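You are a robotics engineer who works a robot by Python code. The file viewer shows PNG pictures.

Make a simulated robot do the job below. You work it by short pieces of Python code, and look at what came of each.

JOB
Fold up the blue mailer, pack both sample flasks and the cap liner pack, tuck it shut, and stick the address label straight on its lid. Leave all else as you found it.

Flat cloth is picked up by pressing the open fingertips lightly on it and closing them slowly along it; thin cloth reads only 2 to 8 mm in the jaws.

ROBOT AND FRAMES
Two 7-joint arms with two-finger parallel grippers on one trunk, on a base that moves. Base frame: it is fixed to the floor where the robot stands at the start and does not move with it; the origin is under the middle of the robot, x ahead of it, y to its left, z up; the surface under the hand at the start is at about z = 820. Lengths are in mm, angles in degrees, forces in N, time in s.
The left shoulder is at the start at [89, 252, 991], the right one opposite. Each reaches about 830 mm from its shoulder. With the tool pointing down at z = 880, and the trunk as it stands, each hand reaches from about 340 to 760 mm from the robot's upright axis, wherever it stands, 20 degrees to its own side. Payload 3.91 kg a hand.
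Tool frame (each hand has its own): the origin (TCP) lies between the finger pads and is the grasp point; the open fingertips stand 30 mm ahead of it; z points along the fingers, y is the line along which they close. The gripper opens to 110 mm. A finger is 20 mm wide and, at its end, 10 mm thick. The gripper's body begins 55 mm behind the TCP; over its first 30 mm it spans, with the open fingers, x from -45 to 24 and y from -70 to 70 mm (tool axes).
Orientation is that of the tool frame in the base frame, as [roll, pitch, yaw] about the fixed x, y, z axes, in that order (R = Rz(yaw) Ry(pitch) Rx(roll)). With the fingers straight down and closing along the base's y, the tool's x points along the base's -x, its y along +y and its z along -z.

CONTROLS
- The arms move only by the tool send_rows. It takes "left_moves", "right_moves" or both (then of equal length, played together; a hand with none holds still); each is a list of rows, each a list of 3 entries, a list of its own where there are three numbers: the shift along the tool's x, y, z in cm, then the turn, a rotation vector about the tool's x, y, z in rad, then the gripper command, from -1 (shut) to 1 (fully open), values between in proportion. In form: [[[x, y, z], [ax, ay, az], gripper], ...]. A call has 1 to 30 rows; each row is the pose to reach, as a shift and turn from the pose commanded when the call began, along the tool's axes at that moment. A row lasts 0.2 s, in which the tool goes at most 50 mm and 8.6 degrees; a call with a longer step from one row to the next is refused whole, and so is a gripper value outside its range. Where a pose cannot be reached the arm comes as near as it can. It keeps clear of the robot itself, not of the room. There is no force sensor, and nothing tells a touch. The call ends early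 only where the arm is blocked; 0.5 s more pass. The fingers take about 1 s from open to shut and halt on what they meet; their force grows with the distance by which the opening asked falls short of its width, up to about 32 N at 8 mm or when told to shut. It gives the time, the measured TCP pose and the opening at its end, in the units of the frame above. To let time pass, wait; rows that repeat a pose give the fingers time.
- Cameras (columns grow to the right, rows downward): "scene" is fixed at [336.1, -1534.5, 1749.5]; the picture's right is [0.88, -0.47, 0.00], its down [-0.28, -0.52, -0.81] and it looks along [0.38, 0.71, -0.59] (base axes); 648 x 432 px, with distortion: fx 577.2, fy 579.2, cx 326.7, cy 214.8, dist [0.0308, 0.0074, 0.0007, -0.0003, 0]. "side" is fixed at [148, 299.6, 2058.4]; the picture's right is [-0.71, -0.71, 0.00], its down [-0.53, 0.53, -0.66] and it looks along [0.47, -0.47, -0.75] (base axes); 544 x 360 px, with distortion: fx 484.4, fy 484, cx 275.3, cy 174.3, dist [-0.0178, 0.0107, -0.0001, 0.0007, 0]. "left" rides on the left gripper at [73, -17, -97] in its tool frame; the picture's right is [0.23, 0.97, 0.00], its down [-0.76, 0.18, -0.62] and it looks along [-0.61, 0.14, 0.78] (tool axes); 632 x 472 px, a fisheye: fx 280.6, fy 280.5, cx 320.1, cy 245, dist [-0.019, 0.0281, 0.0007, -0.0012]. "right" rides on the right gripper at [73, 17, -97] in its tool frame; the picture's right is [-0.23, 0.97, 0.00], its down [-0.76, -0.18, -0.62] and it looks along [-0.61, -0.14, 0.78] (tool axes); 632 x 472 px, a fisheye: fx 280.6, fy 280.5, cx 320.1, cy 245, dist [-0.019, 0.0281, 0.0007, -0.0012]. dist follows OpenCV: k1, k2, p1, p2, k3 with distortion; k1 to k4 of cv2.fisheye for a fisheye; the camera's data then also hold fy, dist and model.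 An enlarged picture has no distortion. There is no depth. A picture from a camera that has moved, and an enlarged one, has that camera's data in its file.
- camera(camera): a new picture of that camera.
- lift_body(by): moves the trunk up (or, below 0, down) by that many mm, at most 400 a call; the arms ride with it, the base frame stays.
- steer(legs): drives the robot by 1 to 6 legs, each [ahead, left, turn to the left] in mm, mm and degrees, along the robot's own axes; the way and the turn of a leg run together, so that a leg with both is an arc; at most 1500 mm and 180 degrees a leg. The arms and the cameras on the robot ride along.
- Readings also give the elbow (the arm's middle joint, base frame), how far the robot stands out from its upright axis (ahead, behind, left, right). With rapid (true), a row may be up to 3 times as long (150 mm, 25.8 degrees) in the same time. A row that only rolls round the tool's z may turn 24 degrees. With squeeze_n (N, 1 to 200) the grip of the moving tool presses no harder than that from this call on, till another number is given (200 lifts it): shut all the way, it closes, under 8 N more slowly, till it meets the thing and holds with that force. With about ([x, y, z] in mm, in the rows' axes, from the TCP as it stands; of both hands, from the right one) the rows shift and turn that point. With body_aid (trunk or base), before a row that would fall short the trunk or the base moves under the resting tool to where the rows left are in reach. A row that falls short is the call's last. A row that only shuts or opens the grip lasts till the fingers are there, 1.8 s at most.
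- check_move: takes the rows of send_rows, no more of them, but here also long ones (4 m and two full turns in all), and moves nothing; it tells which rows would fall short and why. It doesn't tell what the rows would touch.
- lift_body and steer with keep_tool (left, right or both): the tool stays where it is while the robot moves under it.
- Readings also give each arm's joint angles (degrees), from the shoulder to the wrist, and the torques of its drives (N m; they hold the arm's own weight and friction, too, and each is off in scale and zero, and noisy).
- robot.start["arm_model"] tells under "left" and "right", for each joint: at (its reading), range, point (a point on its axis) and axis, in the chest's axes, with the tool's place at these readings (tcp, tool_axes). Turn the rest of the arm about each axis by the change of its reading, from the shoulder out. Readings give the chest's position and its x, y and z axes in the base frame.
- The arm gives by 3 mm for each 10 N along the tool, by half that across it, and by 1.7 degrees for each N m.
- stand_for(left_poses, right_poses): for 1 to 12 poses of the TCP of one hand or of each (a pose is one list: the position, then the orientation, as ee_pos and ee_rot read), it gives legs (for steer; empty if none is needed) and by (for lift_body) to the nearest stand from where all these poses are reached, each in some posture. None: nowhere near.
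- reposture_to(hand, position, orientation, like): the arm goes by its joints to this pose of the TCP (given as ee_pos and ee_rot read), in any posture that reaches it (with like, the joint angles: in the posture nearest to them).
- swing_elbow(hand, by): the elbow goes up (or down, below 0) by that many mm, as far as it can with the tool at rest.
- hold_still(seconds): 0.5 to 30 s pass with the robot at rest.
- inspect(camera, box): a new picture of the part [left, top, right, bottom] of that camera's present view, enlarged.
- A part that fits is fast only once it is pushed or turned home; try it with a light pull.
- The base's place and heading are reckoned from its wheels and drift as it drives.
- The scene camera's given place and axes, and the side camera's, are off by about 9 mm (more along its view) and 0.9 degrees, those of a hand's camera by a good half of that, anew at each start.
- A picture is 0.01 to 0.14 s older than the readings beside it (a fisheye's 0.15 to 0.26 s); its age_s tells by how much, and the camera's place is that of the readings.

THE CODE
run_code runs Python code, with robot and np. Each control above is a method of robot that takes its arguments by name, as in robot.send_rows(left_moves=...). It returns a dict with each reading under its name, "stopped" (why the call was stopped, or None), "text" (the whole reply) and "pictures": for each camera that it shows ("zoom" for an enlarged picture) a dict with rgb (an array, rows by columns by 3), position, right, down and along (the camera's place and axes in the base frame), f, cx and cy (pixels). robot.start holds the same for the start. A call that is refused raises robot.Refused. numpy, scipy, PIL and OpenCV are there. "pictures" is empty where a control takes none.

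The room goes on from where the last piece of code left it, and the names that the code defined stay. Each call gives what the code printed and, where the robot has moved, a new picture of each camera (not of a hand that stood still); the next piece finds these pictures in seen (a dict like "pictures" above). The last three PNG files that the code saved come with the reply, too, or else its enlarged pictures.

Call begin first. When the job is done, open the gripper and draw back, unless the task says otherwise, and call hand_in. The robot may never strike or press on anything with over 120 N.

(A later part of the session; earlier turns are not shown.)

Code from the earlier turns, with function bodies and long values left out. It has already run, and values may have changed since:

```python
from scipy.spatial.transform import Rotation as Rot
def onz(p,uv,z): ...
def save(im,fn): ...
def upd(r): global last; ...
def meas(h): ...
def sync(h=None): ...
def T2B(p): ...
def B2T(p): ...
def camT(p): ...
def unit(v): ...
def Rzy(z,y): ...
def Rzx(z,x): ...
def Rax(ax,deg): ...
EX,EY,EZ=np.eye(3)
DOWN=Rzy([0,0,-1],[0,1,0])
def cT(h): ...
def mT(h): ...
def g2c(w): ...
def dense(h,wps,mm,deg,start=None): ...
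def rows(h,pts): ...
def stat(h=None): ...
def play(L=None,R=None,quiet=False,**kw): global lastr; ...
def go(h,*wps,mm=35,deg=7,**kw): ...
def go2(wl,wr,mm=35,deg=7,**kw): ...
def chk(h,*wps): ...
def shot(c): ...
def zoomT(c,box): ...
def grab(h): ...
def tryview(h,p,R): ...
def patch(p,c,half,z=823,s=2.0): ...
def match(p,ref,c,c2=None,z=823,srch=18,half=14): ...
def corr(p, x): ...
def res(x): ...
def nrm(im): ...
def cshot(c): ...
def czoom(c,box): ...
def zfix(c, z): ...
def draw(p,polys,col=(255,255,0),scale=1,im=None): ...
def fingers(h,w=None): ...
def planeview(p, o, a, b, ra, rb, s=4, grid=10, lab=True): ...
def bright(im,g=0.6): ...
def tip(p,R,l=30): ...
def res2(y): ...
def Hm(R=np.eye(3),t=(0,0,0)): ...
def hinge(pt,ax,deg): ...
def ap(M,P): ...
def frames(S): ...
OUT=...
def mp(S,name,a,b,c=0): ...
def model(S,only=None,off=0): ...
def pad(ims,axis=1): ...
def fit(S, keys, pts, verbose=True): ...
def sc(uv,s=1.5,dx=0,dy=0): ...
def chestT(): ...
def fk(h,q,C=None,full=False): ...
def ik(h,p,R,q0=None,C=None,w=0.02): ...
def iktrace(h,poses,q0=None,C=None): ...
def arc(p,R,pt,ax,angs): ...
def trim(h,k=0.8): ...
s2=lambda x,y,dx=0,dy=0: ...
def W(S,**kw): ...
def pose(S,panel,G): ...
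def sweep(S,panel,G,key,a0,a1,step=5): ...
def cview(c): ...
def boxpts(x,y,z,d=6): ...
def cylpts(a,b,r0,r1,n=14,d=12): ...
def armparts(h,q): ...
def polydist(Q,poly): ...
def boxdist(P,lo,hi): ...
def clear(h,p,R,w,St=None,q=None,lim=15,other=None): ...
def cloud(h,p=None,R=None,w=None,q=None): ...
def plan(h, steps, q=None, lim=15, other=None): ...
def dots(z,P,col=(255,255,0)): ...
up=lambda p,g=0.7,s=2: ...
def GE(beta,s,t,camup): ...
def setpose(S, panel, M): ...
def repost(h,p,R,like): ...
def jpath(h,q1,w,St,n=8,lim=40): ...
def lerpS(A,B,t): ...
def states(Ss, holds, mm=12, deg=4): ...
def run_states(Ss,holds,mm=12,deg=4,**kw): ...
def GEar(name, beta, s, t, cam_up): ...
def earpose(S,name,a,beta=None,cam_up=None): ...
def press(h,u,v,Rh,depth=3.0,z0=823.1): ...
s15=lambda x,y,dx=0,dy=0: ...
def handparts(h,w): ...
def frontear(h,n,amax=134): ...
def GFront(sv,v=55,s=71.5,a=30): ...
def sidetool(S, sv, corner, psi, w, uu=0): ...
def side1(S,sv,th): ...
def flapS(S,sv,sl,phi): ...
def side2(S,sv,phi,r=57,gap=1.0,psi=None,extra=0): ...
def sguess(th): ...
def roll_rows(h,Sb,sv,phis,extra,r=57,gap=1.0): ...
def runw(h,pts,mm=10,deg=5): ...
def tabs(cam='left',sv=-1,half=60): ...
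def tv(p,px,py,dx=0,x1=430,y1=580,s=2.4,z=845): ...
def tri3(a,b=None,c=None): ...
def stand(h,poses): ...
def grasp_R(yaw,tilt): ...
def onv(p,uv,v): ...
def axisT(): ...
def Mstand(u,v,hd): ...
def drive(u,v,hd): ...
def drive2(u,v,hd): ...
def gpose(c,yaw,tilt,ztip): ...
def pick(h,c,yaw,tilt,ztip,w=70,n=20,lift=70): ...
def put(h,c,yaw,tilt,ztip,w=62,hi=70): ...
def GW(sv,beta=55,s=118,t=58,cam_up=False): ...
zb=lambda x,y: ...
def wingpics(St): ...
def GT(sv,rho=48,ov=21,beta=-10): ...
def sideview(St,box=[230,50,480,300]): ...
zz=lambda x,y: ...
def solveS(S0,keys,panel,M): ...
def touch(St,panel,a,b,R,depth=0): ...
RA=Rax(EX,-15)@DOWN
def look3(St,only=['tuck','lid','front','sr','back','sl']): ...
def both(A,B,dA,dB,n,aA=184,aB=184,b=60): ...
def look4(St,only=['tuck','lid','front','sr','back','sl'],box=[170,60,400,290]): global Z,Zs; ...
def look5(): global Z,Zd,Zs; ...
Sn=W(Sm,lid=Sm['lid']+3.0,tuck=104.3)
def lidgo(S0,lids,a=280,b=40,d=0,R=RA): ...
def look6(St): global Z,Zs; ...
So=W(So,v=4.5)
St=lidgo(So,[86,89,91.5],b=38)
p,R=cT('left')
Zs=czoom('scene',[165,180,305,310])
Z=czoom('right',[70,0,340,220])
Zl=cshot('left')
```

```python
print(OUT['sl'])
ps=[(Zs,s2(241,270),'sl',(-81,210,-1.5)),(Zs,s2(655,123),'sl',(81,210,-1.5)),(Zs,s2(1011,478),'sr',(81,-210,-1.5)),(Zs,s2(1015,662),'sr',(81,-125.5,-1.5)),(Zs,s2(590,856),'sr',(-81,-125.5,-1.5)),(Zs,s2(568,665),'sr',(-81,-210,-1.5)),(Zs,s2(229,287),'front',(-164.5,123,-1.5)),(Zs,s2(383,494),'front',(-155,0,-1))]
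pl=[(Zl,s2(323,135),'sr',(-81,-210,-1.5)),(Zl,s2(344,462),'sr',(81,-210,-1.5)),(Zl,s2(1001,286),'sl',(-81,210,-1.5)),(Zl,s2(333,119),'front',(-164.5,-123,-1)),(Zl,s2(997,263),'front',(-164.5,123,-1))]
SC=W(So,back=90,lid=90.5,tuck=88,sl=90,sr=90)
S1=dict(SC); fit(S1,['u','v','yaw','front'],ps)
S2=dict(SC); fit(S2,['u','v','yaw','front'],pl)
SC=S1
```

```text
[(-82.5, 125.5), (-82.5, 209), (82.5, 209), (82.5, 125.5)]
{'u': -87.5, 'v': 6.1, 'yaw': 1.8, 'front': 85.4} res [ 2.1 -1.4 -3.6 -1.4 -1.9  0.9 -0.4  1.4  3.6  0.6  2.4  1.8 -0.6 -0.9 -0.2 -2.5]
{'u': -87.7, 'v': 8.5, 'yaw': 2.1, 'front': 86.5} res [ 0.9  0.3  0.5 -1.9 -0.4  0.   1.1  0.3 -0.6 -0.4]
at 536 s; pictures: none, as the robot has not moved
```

```python
SC=W(S1,u=-87.6,v=7,yaw=2,front=86,wl=90,wr=90)
pr,Rr=cT('right'); print(pr,Rr.round(2))
wl=[([-40,20,1000],DOWN,60),([33,7,1000],DOWN,60),([33,7,918],DOWN,60)]
wr=[(pr+[0,-30,70],Rr),([-200,-160,1040],Rax(EX,35)@DOWN,60),([-200,7,1000],DOWN,60),([-200,7,918],DOWN,60),([-153,7,918],DOWN,60)]
print(np.degrees(Rot.from_matrix(Rr.T@wr[1][1]).magnitude()))
chk('left',*wl); chk('right',*wr)
ql=plan('left',[(w[0],w[1],60,SC) for w in wl])
```

```text
[-159.5 -211.2  956.4] [[-0.1 -1.  -0. ]
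 [-0.1 -0.   1. ]
 [-1.   0.1 -0.1]]
93.60597944395379
left left hand would fall short: row 2, 3 (row 2: the arm is stretched; short by 24.0 mm and 0.0 degrees; no clear posture reaches the last pose from here; it does with the base 100.0 mm ahead and 0.0 to the left; it does with the tool turned by [3.0, -30.0, 0.0] degrees about the base axes; with body_aid the robot looks for a place from which the rows are in reach)
right right hand would fall short: row 5, 6 (row 5: the arm would meet the other arm; short by 57.0 mm and 0.0 degrees; the last pose is in reach with the trunk moved by -50.0 mm; with body_aid the robot looks for a place from which the rows are in reach)
[ -40   20 1000] q [ 133    0 -118   56  121  -78   48]  
[  33    7 1000] q [ 121  -17 -111   11  113  -87   27] e 15 
[ 33   7 918] q [ 113  -17 -113   11  111  -80   27] e 15
at 536 s; pictures: scene, side
```

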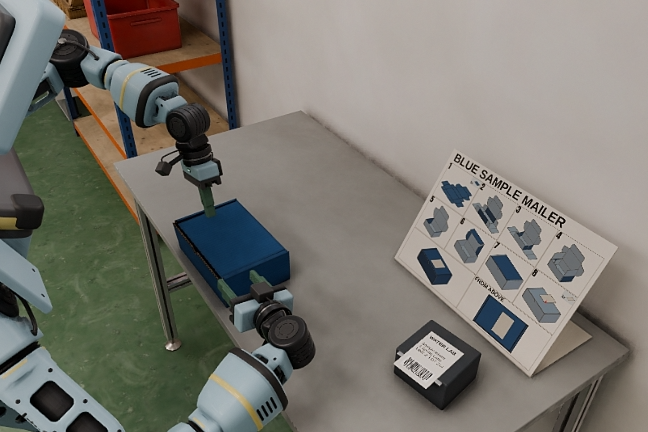

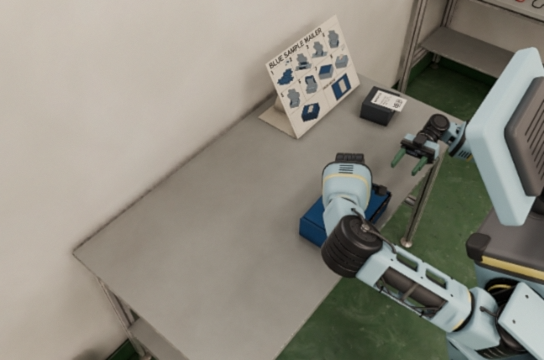

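```python
go('right',(pr+[-10,-30,70],Rr),(np.array([-230,-200,1060]),Rax(EX,35)@DOWN,60))
drive(-581,-1,0)
print(axisT(),cT('left')[0],cT('right')[0])
wl=[([30,7,1000],DOWN,60),([30,7,918],DOWN,60)]
go('left',wl[0])
wr=[([-200,-50,1020],DOWN,60),([-200,7,1000],DOWN,60),([-200,7,918],DOWN,60),([-156,7,918],DOWN,60)]
chk('left',wl[1]); chk('right',*wr)
ql=plan('left',[(w[0],w[1],60,SC) for w in wl])
plan('right',[(w[0],w[1],60,SC) for w in wr],other=cloud('left',np.array(wl[1][0],float),DOWN,60,ql),lim=25)
```

```text
right p [-229.9 -201.4 1060. ] err [ 0.1 -1.4 -0. ] rerr [-0.2 -0.1 -0.2] w 59.5 q [ 86  59 -42 122 107 -87  61] elb [-407. -523. 1079.]
(array([-583.8,    1.5,    0. ]), np.float64(-0.025000000000000355))
(array([-583.8,    1.5,    0. ]), np.float64(-0.025000000000000355)) [-57.5  42.6 985.3] [-171.3 -201.2 1060.3]
left p [  30.2    7.6 1001.1] err [0.2 0.6 1.1] rerr [-0.1 -0.1 -0. ] w 59.9 q [ 131   -3 -116   49  120  -81   46] elb [-197.  213. 1225.]
left every row is in reach
right every row is in reach
[  30    7 1000] q [ 131   -3 -116   49  119  -81   46]  
[ 30   7 918] q [ 123   -4 -119   49  116  -74   47]  
[-200  -50 1020] q [ 105   21  -69  118   90 -110   95]  
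[-200    7 1000] q [ 105   12  -73  111   86 -108   97]  
[-200    7  918] q [  98   13  -80  111   76 -101   95]  fingers/front:12 fingers/lid:22 fingers/tuck:22 wrist/OTHER:39
[-156    7  918] q [  99   13  -80  102   76 -100   87]  fingers/front:5 fingers/lid:-1 fingers/tuck:-1 wrist/OTHER:6
at 543 s; pictures: scene, right, left, side
```

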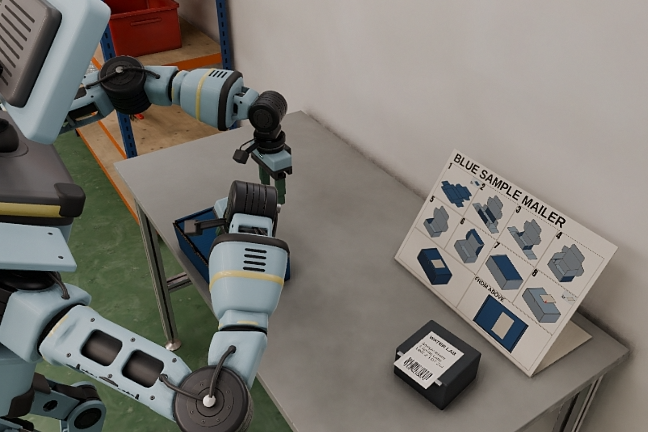

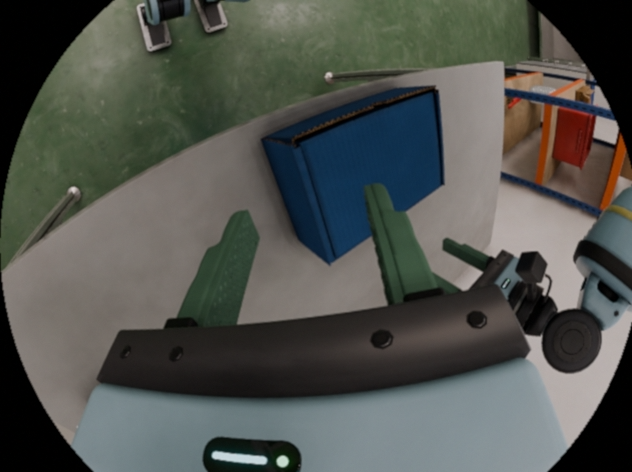

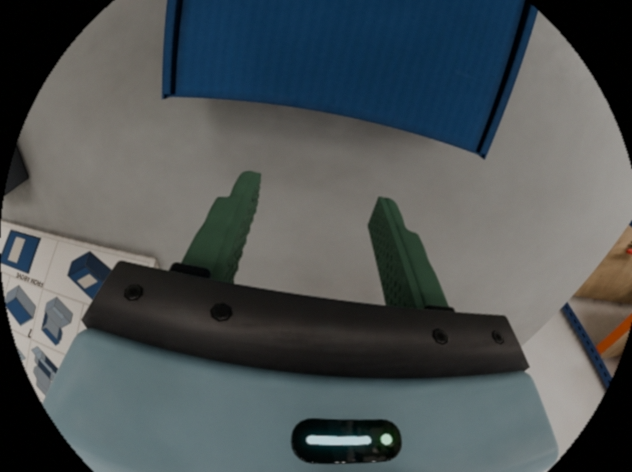

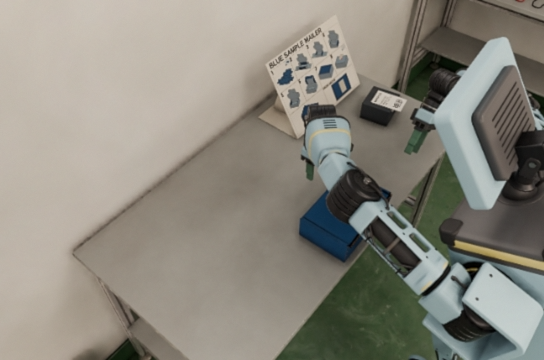

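```python
RB=Rax(EX,15)@DOWN
wl=[([30,15,1000],RA,60),([30,15,912],RA,60)]
wr=[([-200,-50,1020],RB,60),([-200,-1,1000],RB,60),([-200,-1,912],RB,60),([-156,-1,912],RB,60)]
chk('left',*wl); 
ql=plan('left',[(w[0],w[1],60,SC) for w in wl])
plan('right',[(w[0],w[1],60,SC) for w in wr],other=cloud('left',np.array(wl[1][0],float),RA,60,ql),lim=35)
go('left',*wl,mm=25); chk('right',*wr)
```

```text
left every row is in reach
[  30   15 1000] q [ 129    8 -111   60  122  -70   45]  
[ 30  15 912] q [ 121    7 -114   59  119  -63   44]  
[-200  -50 1020] q [ 99  28 -63 123  88 -99  91]  
[-200   -1 1000] q [ 99  20 -67 118  83 -97  94]  
[-200   -1  912] q [ 90  22 -74 118  72 -90  90]  fingers/front:12 fingers/lid:22 fingers/tuck:22
[-156   -1  912] q [ 92  22 -73 109  73 -89  83]  fingers/front:4 fingers/lid:-1 fingers/tuck:-1 body/OTHER:40
left p [ 30.3  13.8 913.4] err [ 0.3 -1.2  1.4] rerr [ 0.1 -0.2 -0. ] w 59.9 q [ 121    6 -114   59  119  -63   44] elb [-191.  266. 1176.]
right every row is in reach
at 544 s; pictures: scene, left, side
```

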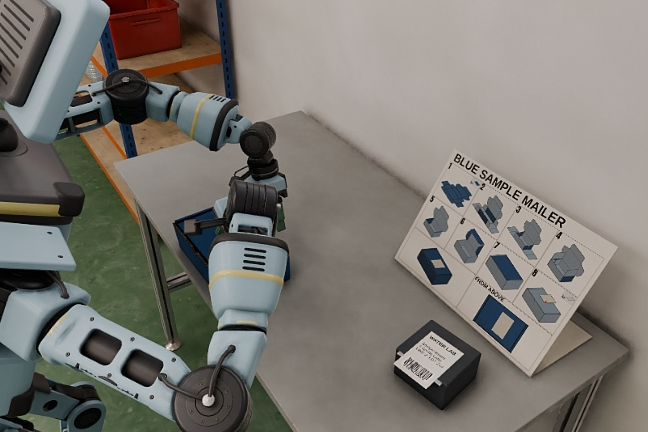

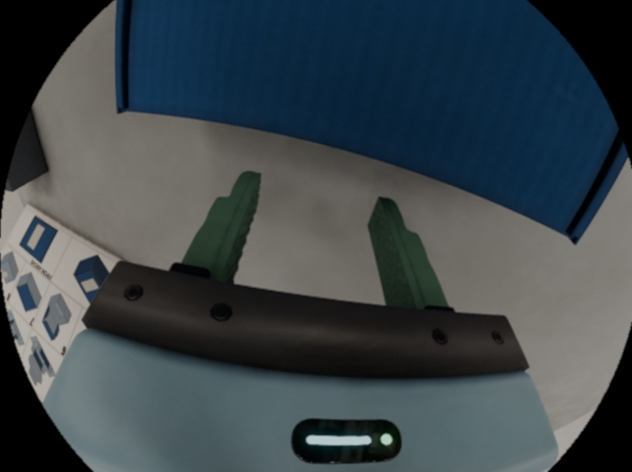

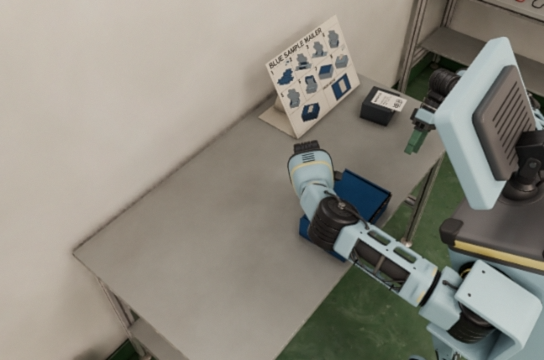

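```python
go('right',*wr[:3],mm=25); trim('right')
go('right',([-162,-1,912],RB),mm=4); stat('left')
Zl=cshot('left'); Zr=cshot('right'); save(up(Zl,.6,2),'a.png'); save(up(Zr,.6,2),'b.png')
```

```text
right p [-196.7   -0.2  912.6] err [3.3 0.8 0.6] rerr [ 0.   0.2 -0. ] w 59.5 q [ 90  22 -74 118  72 -90  90] elb [-228. -347. 1025.]
right p [-164.1   -1.6  911.7] err [-2.1 -0.6 -0.3] rerr [ 0.1  0.2 -0. ] w 59.4 q [ 91  22 -73 111  73 -89  84] elb [-224. -346. 1026.]
left p [ 30.2  13.9 913.6] err [ 0.2 -1.1  1.6] rerr [ 0.1 -0.2 -0. ] w 59.9 q [ 123    6 -116   59  121  -62   44] elb [-191.  264. 1179.]
at 550 s; pictures: scene, right, side, a.png, b.png
```

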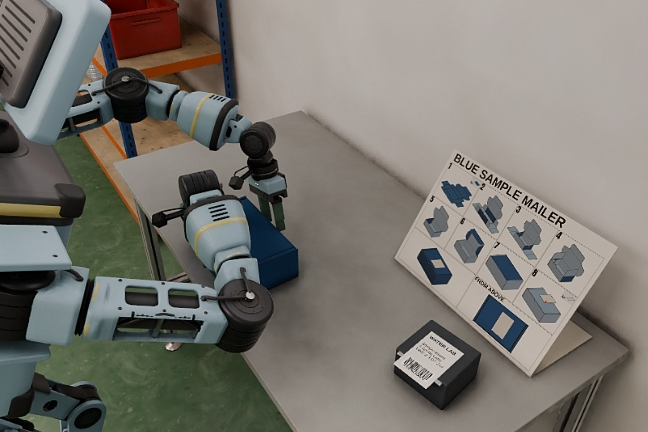

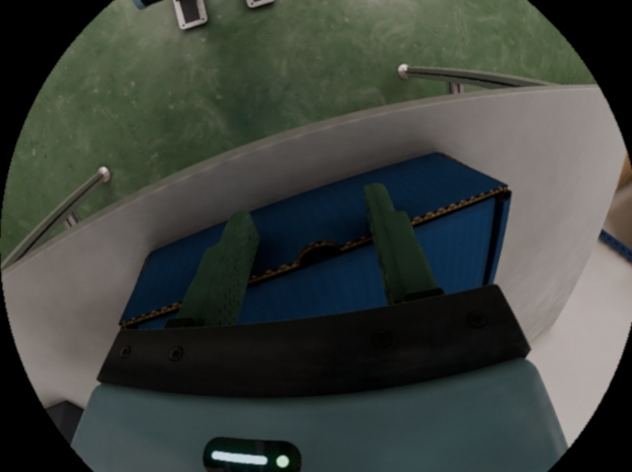

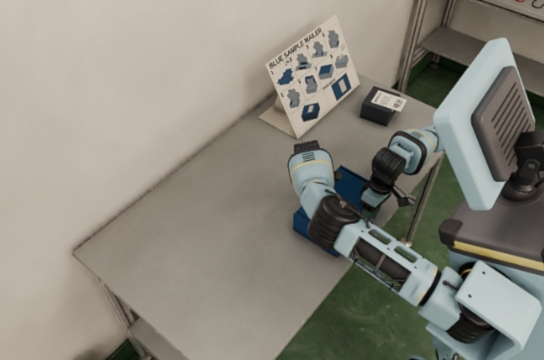

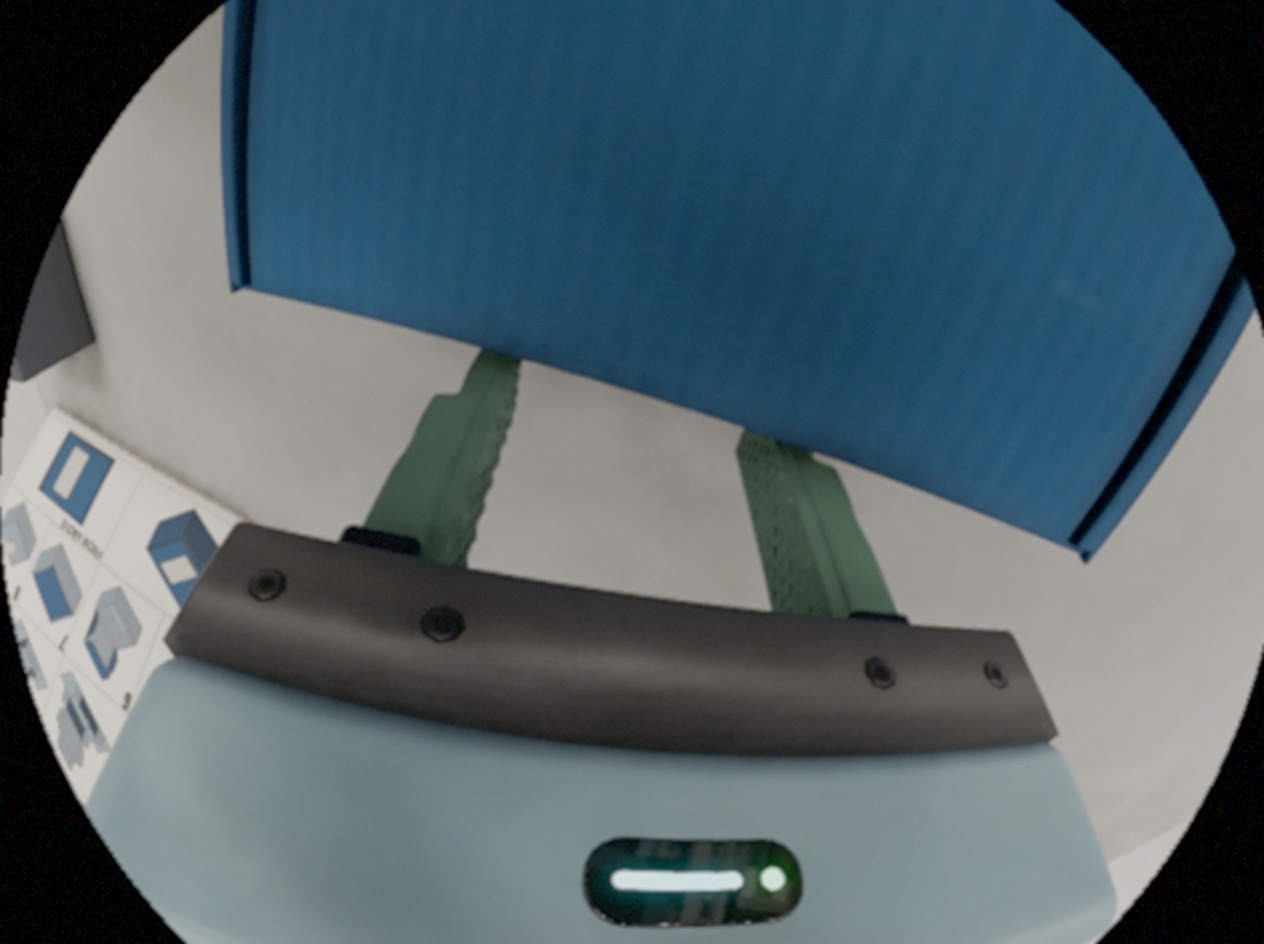

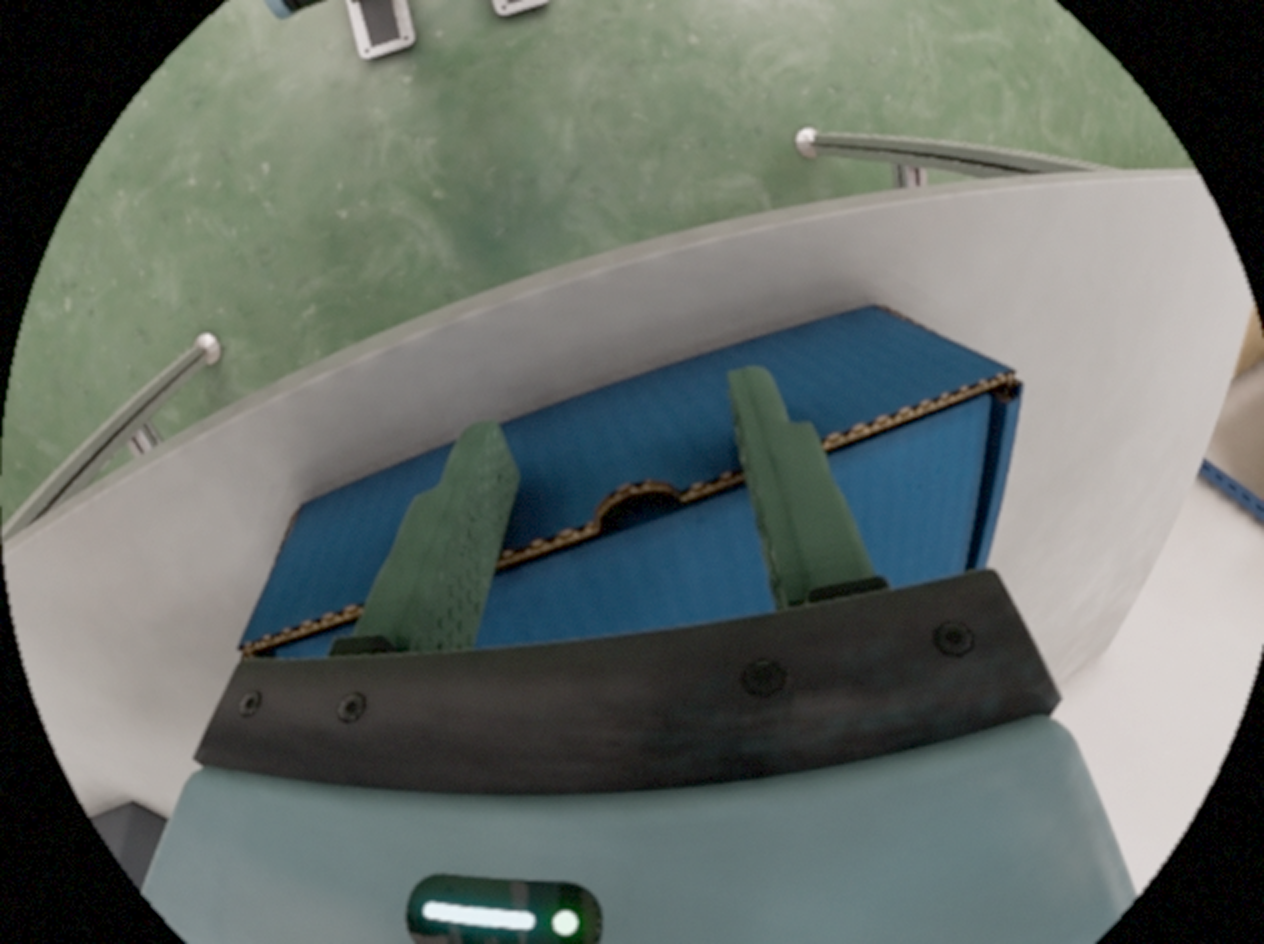

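```python
for u in(-158,-155,-152):
    go('right',([u,-1,912],RB),mm=2); stat('left'); print('sep',(mT('left')[0][0]-mT('right')[0][0]).round(1))
Zl=cshot('left'); Zr=cshot('right'); save(up(Zl,.6,2),'a.png'); save(up(Zr,.6,2),'b.png')
```

```text
right p [-160.3   -1.2  911.9] err [-2.3 -0.2 -0.1] rerr [ 0.   0.2 -0. ] w 59.4 q [ 92  22 -73 110  73 -89  83] elb [-225. -343. 1029.]
left p [ 30.4  14.1 913.7] err [ 0.4 -0.9  1.7] rerr [ 0.1 -0.2 -0. ] w 59.9 q [ 123    6 -116   59  121  -62   44] elb [-191.  264. 1179.]
sep 190.7
right p [-156.9    0.2  911.6] err [-1.9  1.2 -0.4] rerr [ 0.   0.2 -0. ] w 59.7 q [ 92  22 -73 109  73 -89  83] elb [-227. -346. 1025.]
left p [ 30.5  14.  913.7] err [ 0.5 -1.   1.7] rerr [ 0.1 -0.2 -0. ] w 59.9 q [ 123    6 -116   59  121  -62   44] elb [-191.  264. 1179.]
sep 187.4
right p [-154.5   -1.8  911.9] err [-2.5 -0.8 -0.1] rerr [0.1 0.2 0.2] w 59.6 q [ 92  22 -73 109  74 -89  82] elb [-227. -346. 1025.]
left p [ 31.5  14.7 913.3] err [ 1.5 -0.3  1.3] rerr [ 0.1 -0.3  0.3] w 59.9 q [ 123    6 -116   59  121  -62   44] elb [-191.  264. 1179.]
sep 186.0
at 552 s; pictures: scene, right, side, a.png, b.png
```

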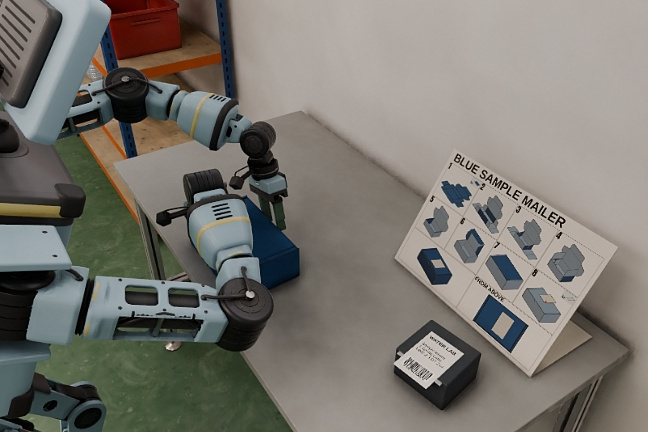

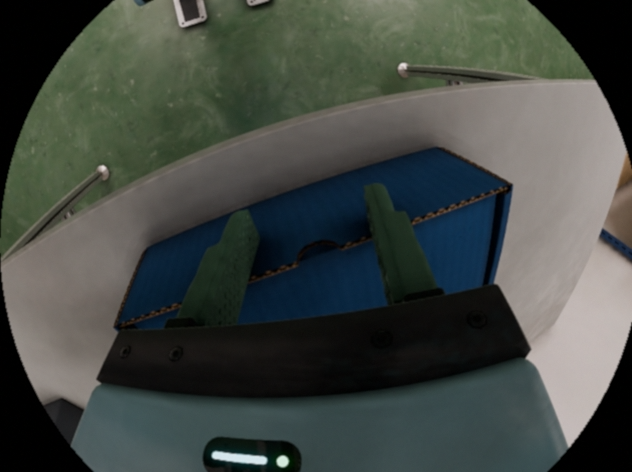

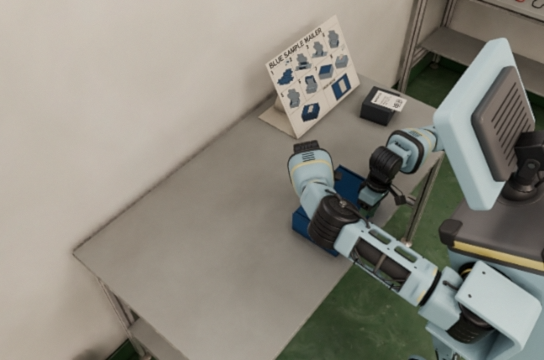

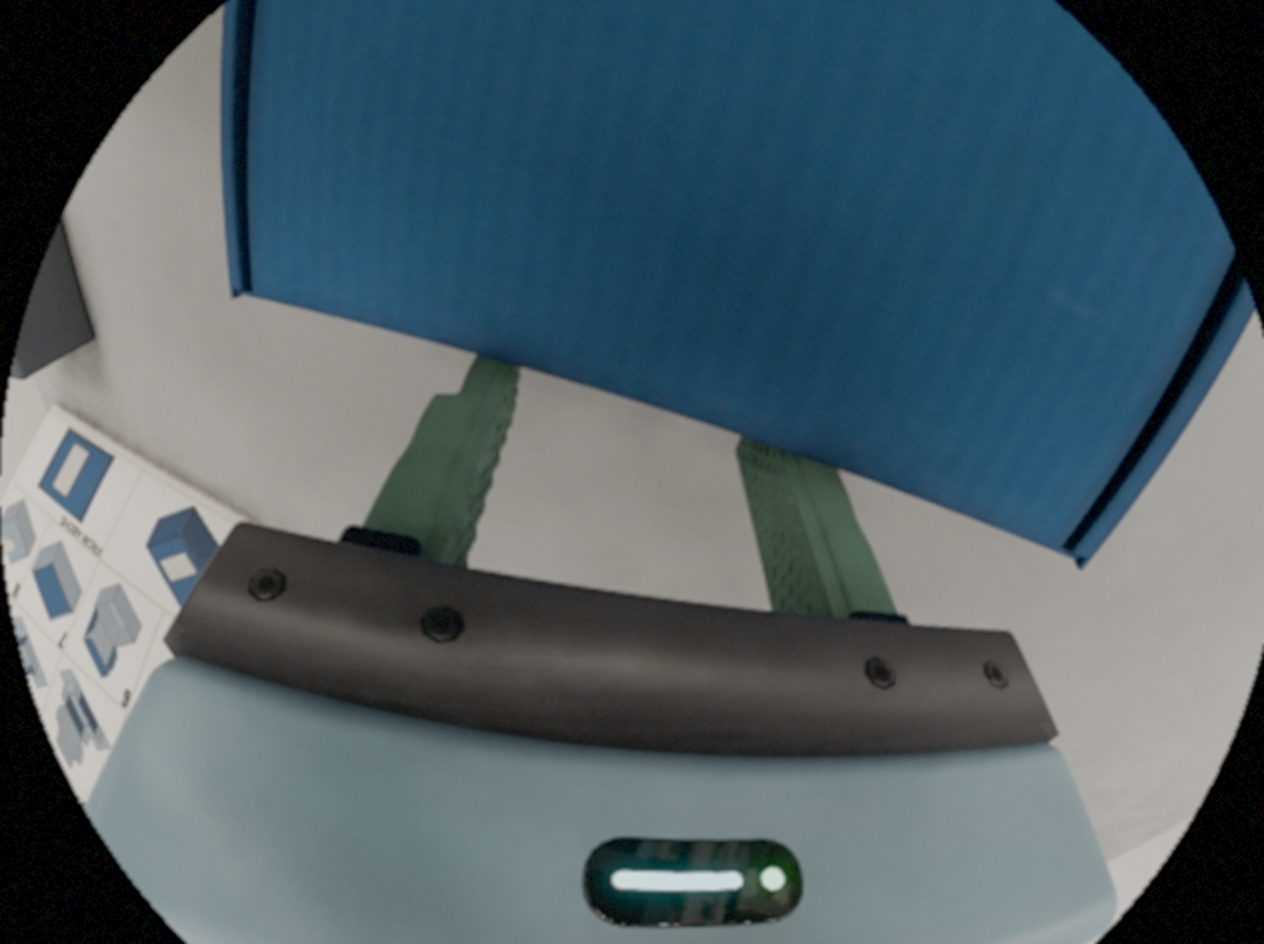

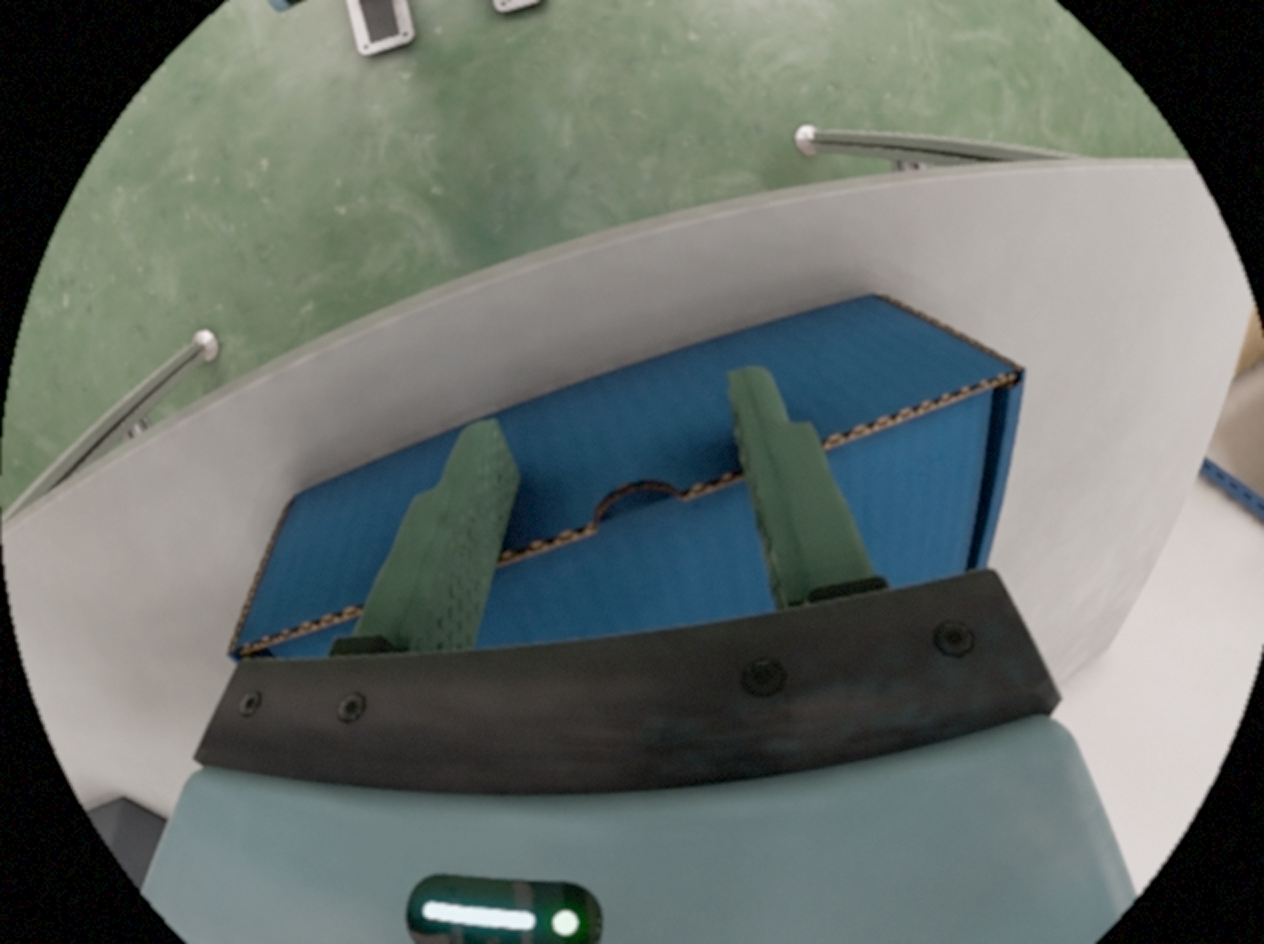

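```python
go2([([40,15,912],RA)],[([-172,-1,912],RB)],mm=4)
go2([([40,15,1000],RA),([0,60,1060],RA,110)],[([-180,-1,1000],RB),([-180,-200,1060],RB,110)],mm=30)
upd(robot.hold_still(seconds=2))
Zs=czoom('scene',[175,180,315,310]); save(up(Zs,.6,2),'a.png')
Zl=cshot('left'); save(up(Zl,.6,2),'b.png')
Zk=czoom('scene',[385,310,490,415]); save(up(Zk,.7,2),'c.png')
```

```text
left p [ 39.7  14.5 914. ] err [-0.3 -0.5  2. ] rerr [ 0.1 -0.  -0. ] w 59.9 q [ 122    5 -116   55  122  -63   41] elb [-191.  258. 1172.]
right p [-172.9   -0.2  912.2] err [-0.9  0.8  0.2] rerr [-0.1  0.1 -0. ] w 59.3 q [ 91  22 -73 113  72 -90  85] elb [-229. -346. 1027.]
left p [  -0.3   58.7 1060.7] err [-0.3 -1.3  0.7] rerr [ 0.  -0.3  0.2] w 109.9 q [ 139   17 -112   73  126  -71   48] elb [-218.  328. 1271.]
right p [-182.1 -199.2 1059. ] err [-2.1  0.8 -1. ] rerr [ 0.2 -0.1 -0.2] w 110.2 q [  98   52  -51  125  101 -102   72] elb [-304. -497. 1103.]
at 558 s; pictures: scene, right, left, side, a.png, b.png, c.png
```

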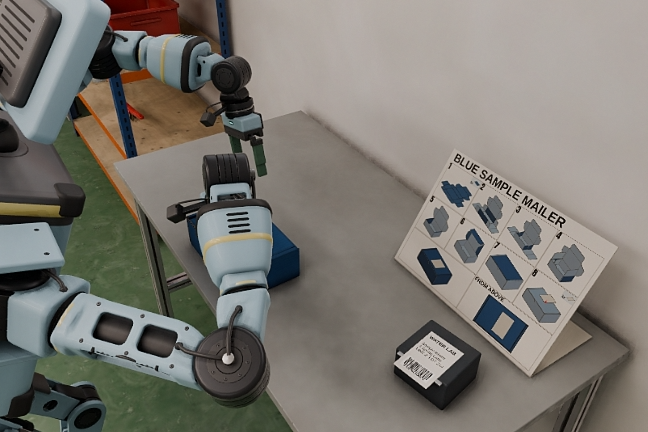

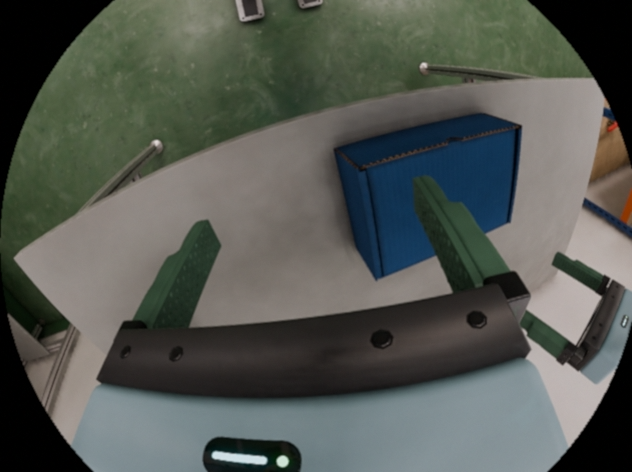

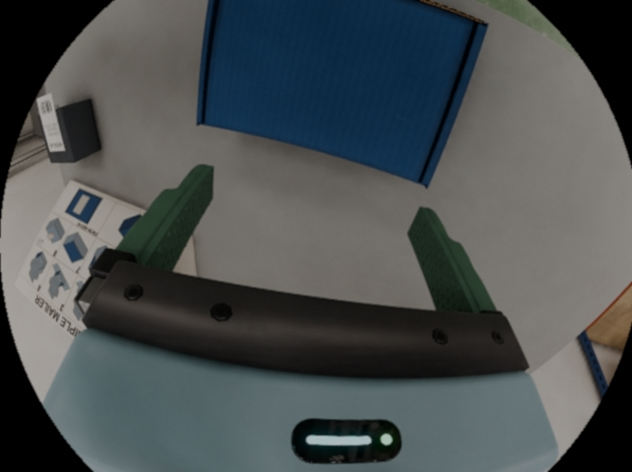

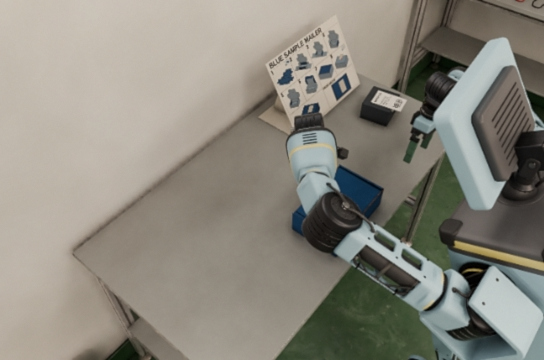

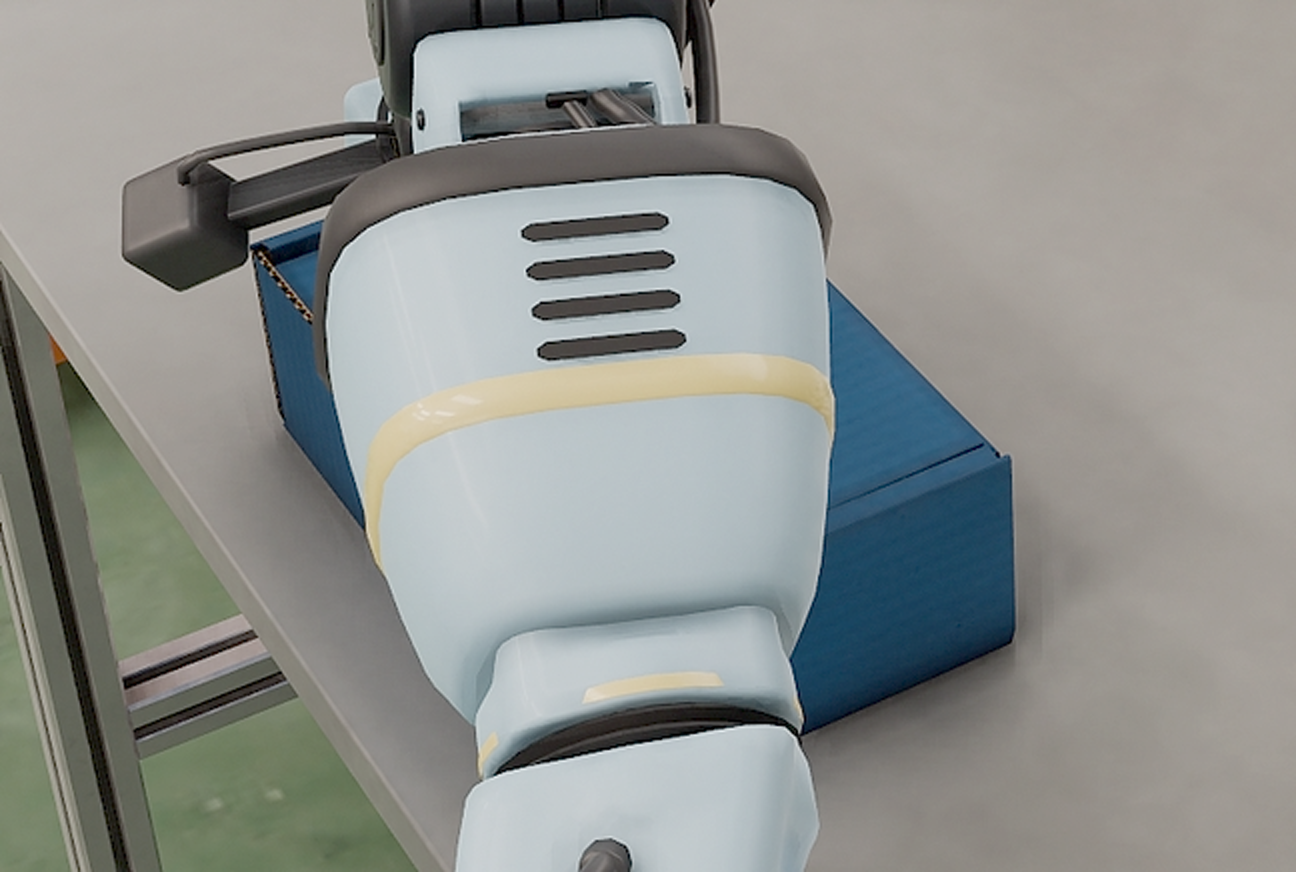

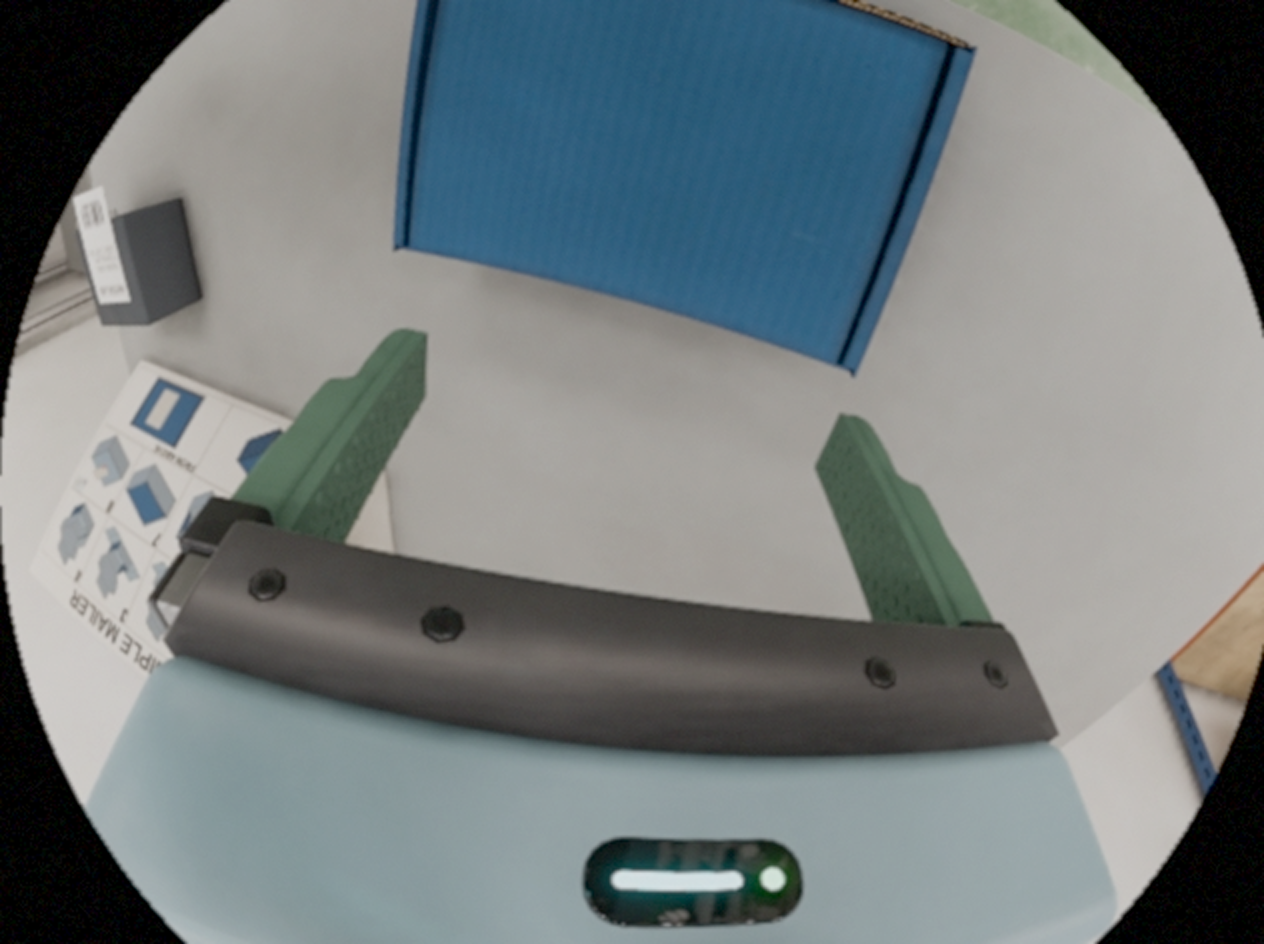

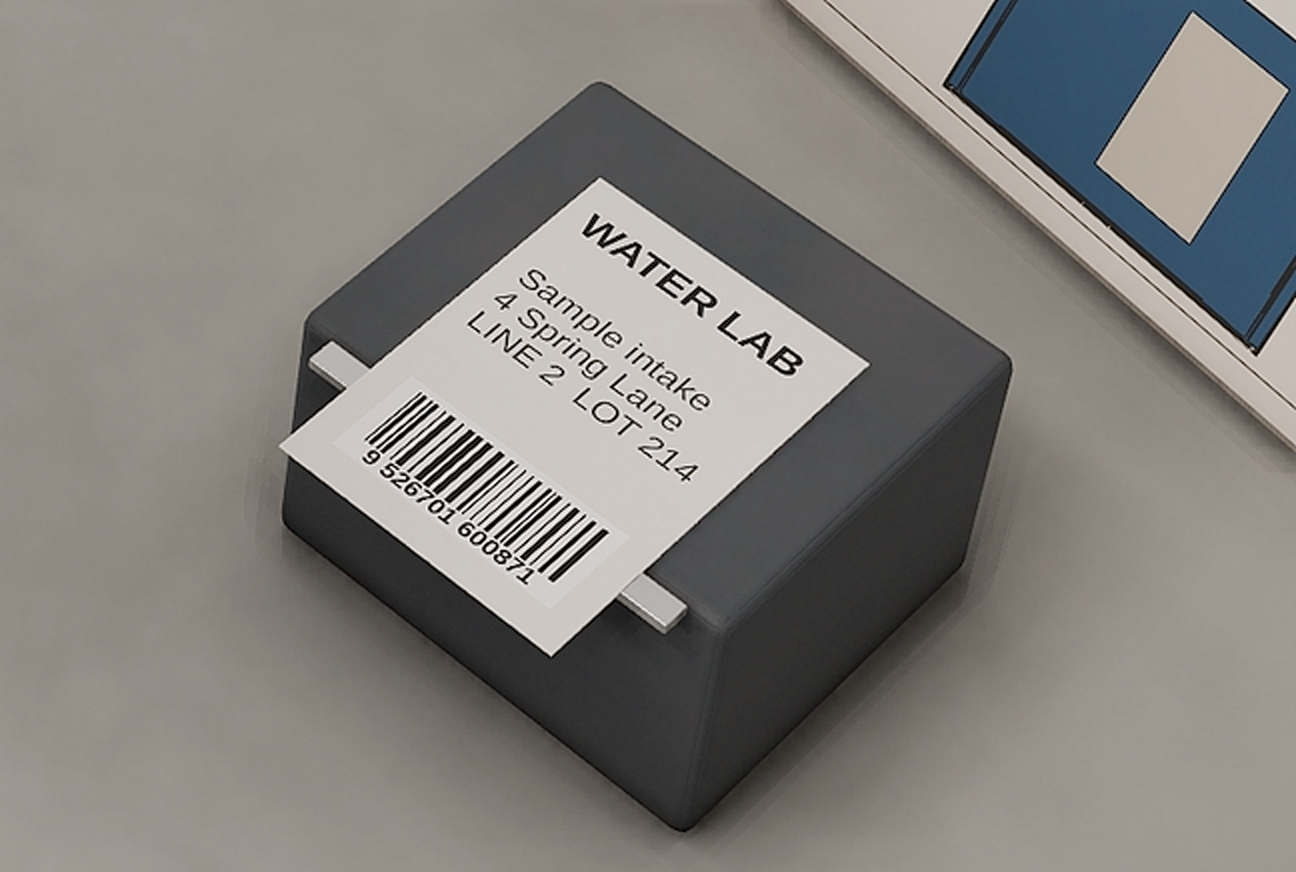

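```python
Zk2=czoom('side',[350,80,420,135]); save(up(Zk2,.8,2),'a.png')
Zc=czoom('scene',[460,230,600,370]); save(up(Zc,.8,2),'b.png')
Zr=czoom('right',[320,90,540,300]); save(up(Zr,.6,2),'c.png')
for uv in((599,177),(870,364),(552,656),(278,445),(309,361),(667,629),(689,608)):
    print(uv,onz(Zk,s2(*uv),900.5).round(1))
```

```text
(599, 177) [ 114.3 -468.7  900.5]
(870, 364) [ 128.2 -543.4  900.5]
(552, 656) [  16.3 -563.7  900.5]
(278, 445) [   2.6 -488.8  900.5]
(309, 361) [  23.1 -474.3  900.5]
(667, 629) [  41.3 -571.8  900.5]
(689, 608) [  48.9 -570.4  900.5]
at 558 s; pictures: a.png, b.png, c.png
```

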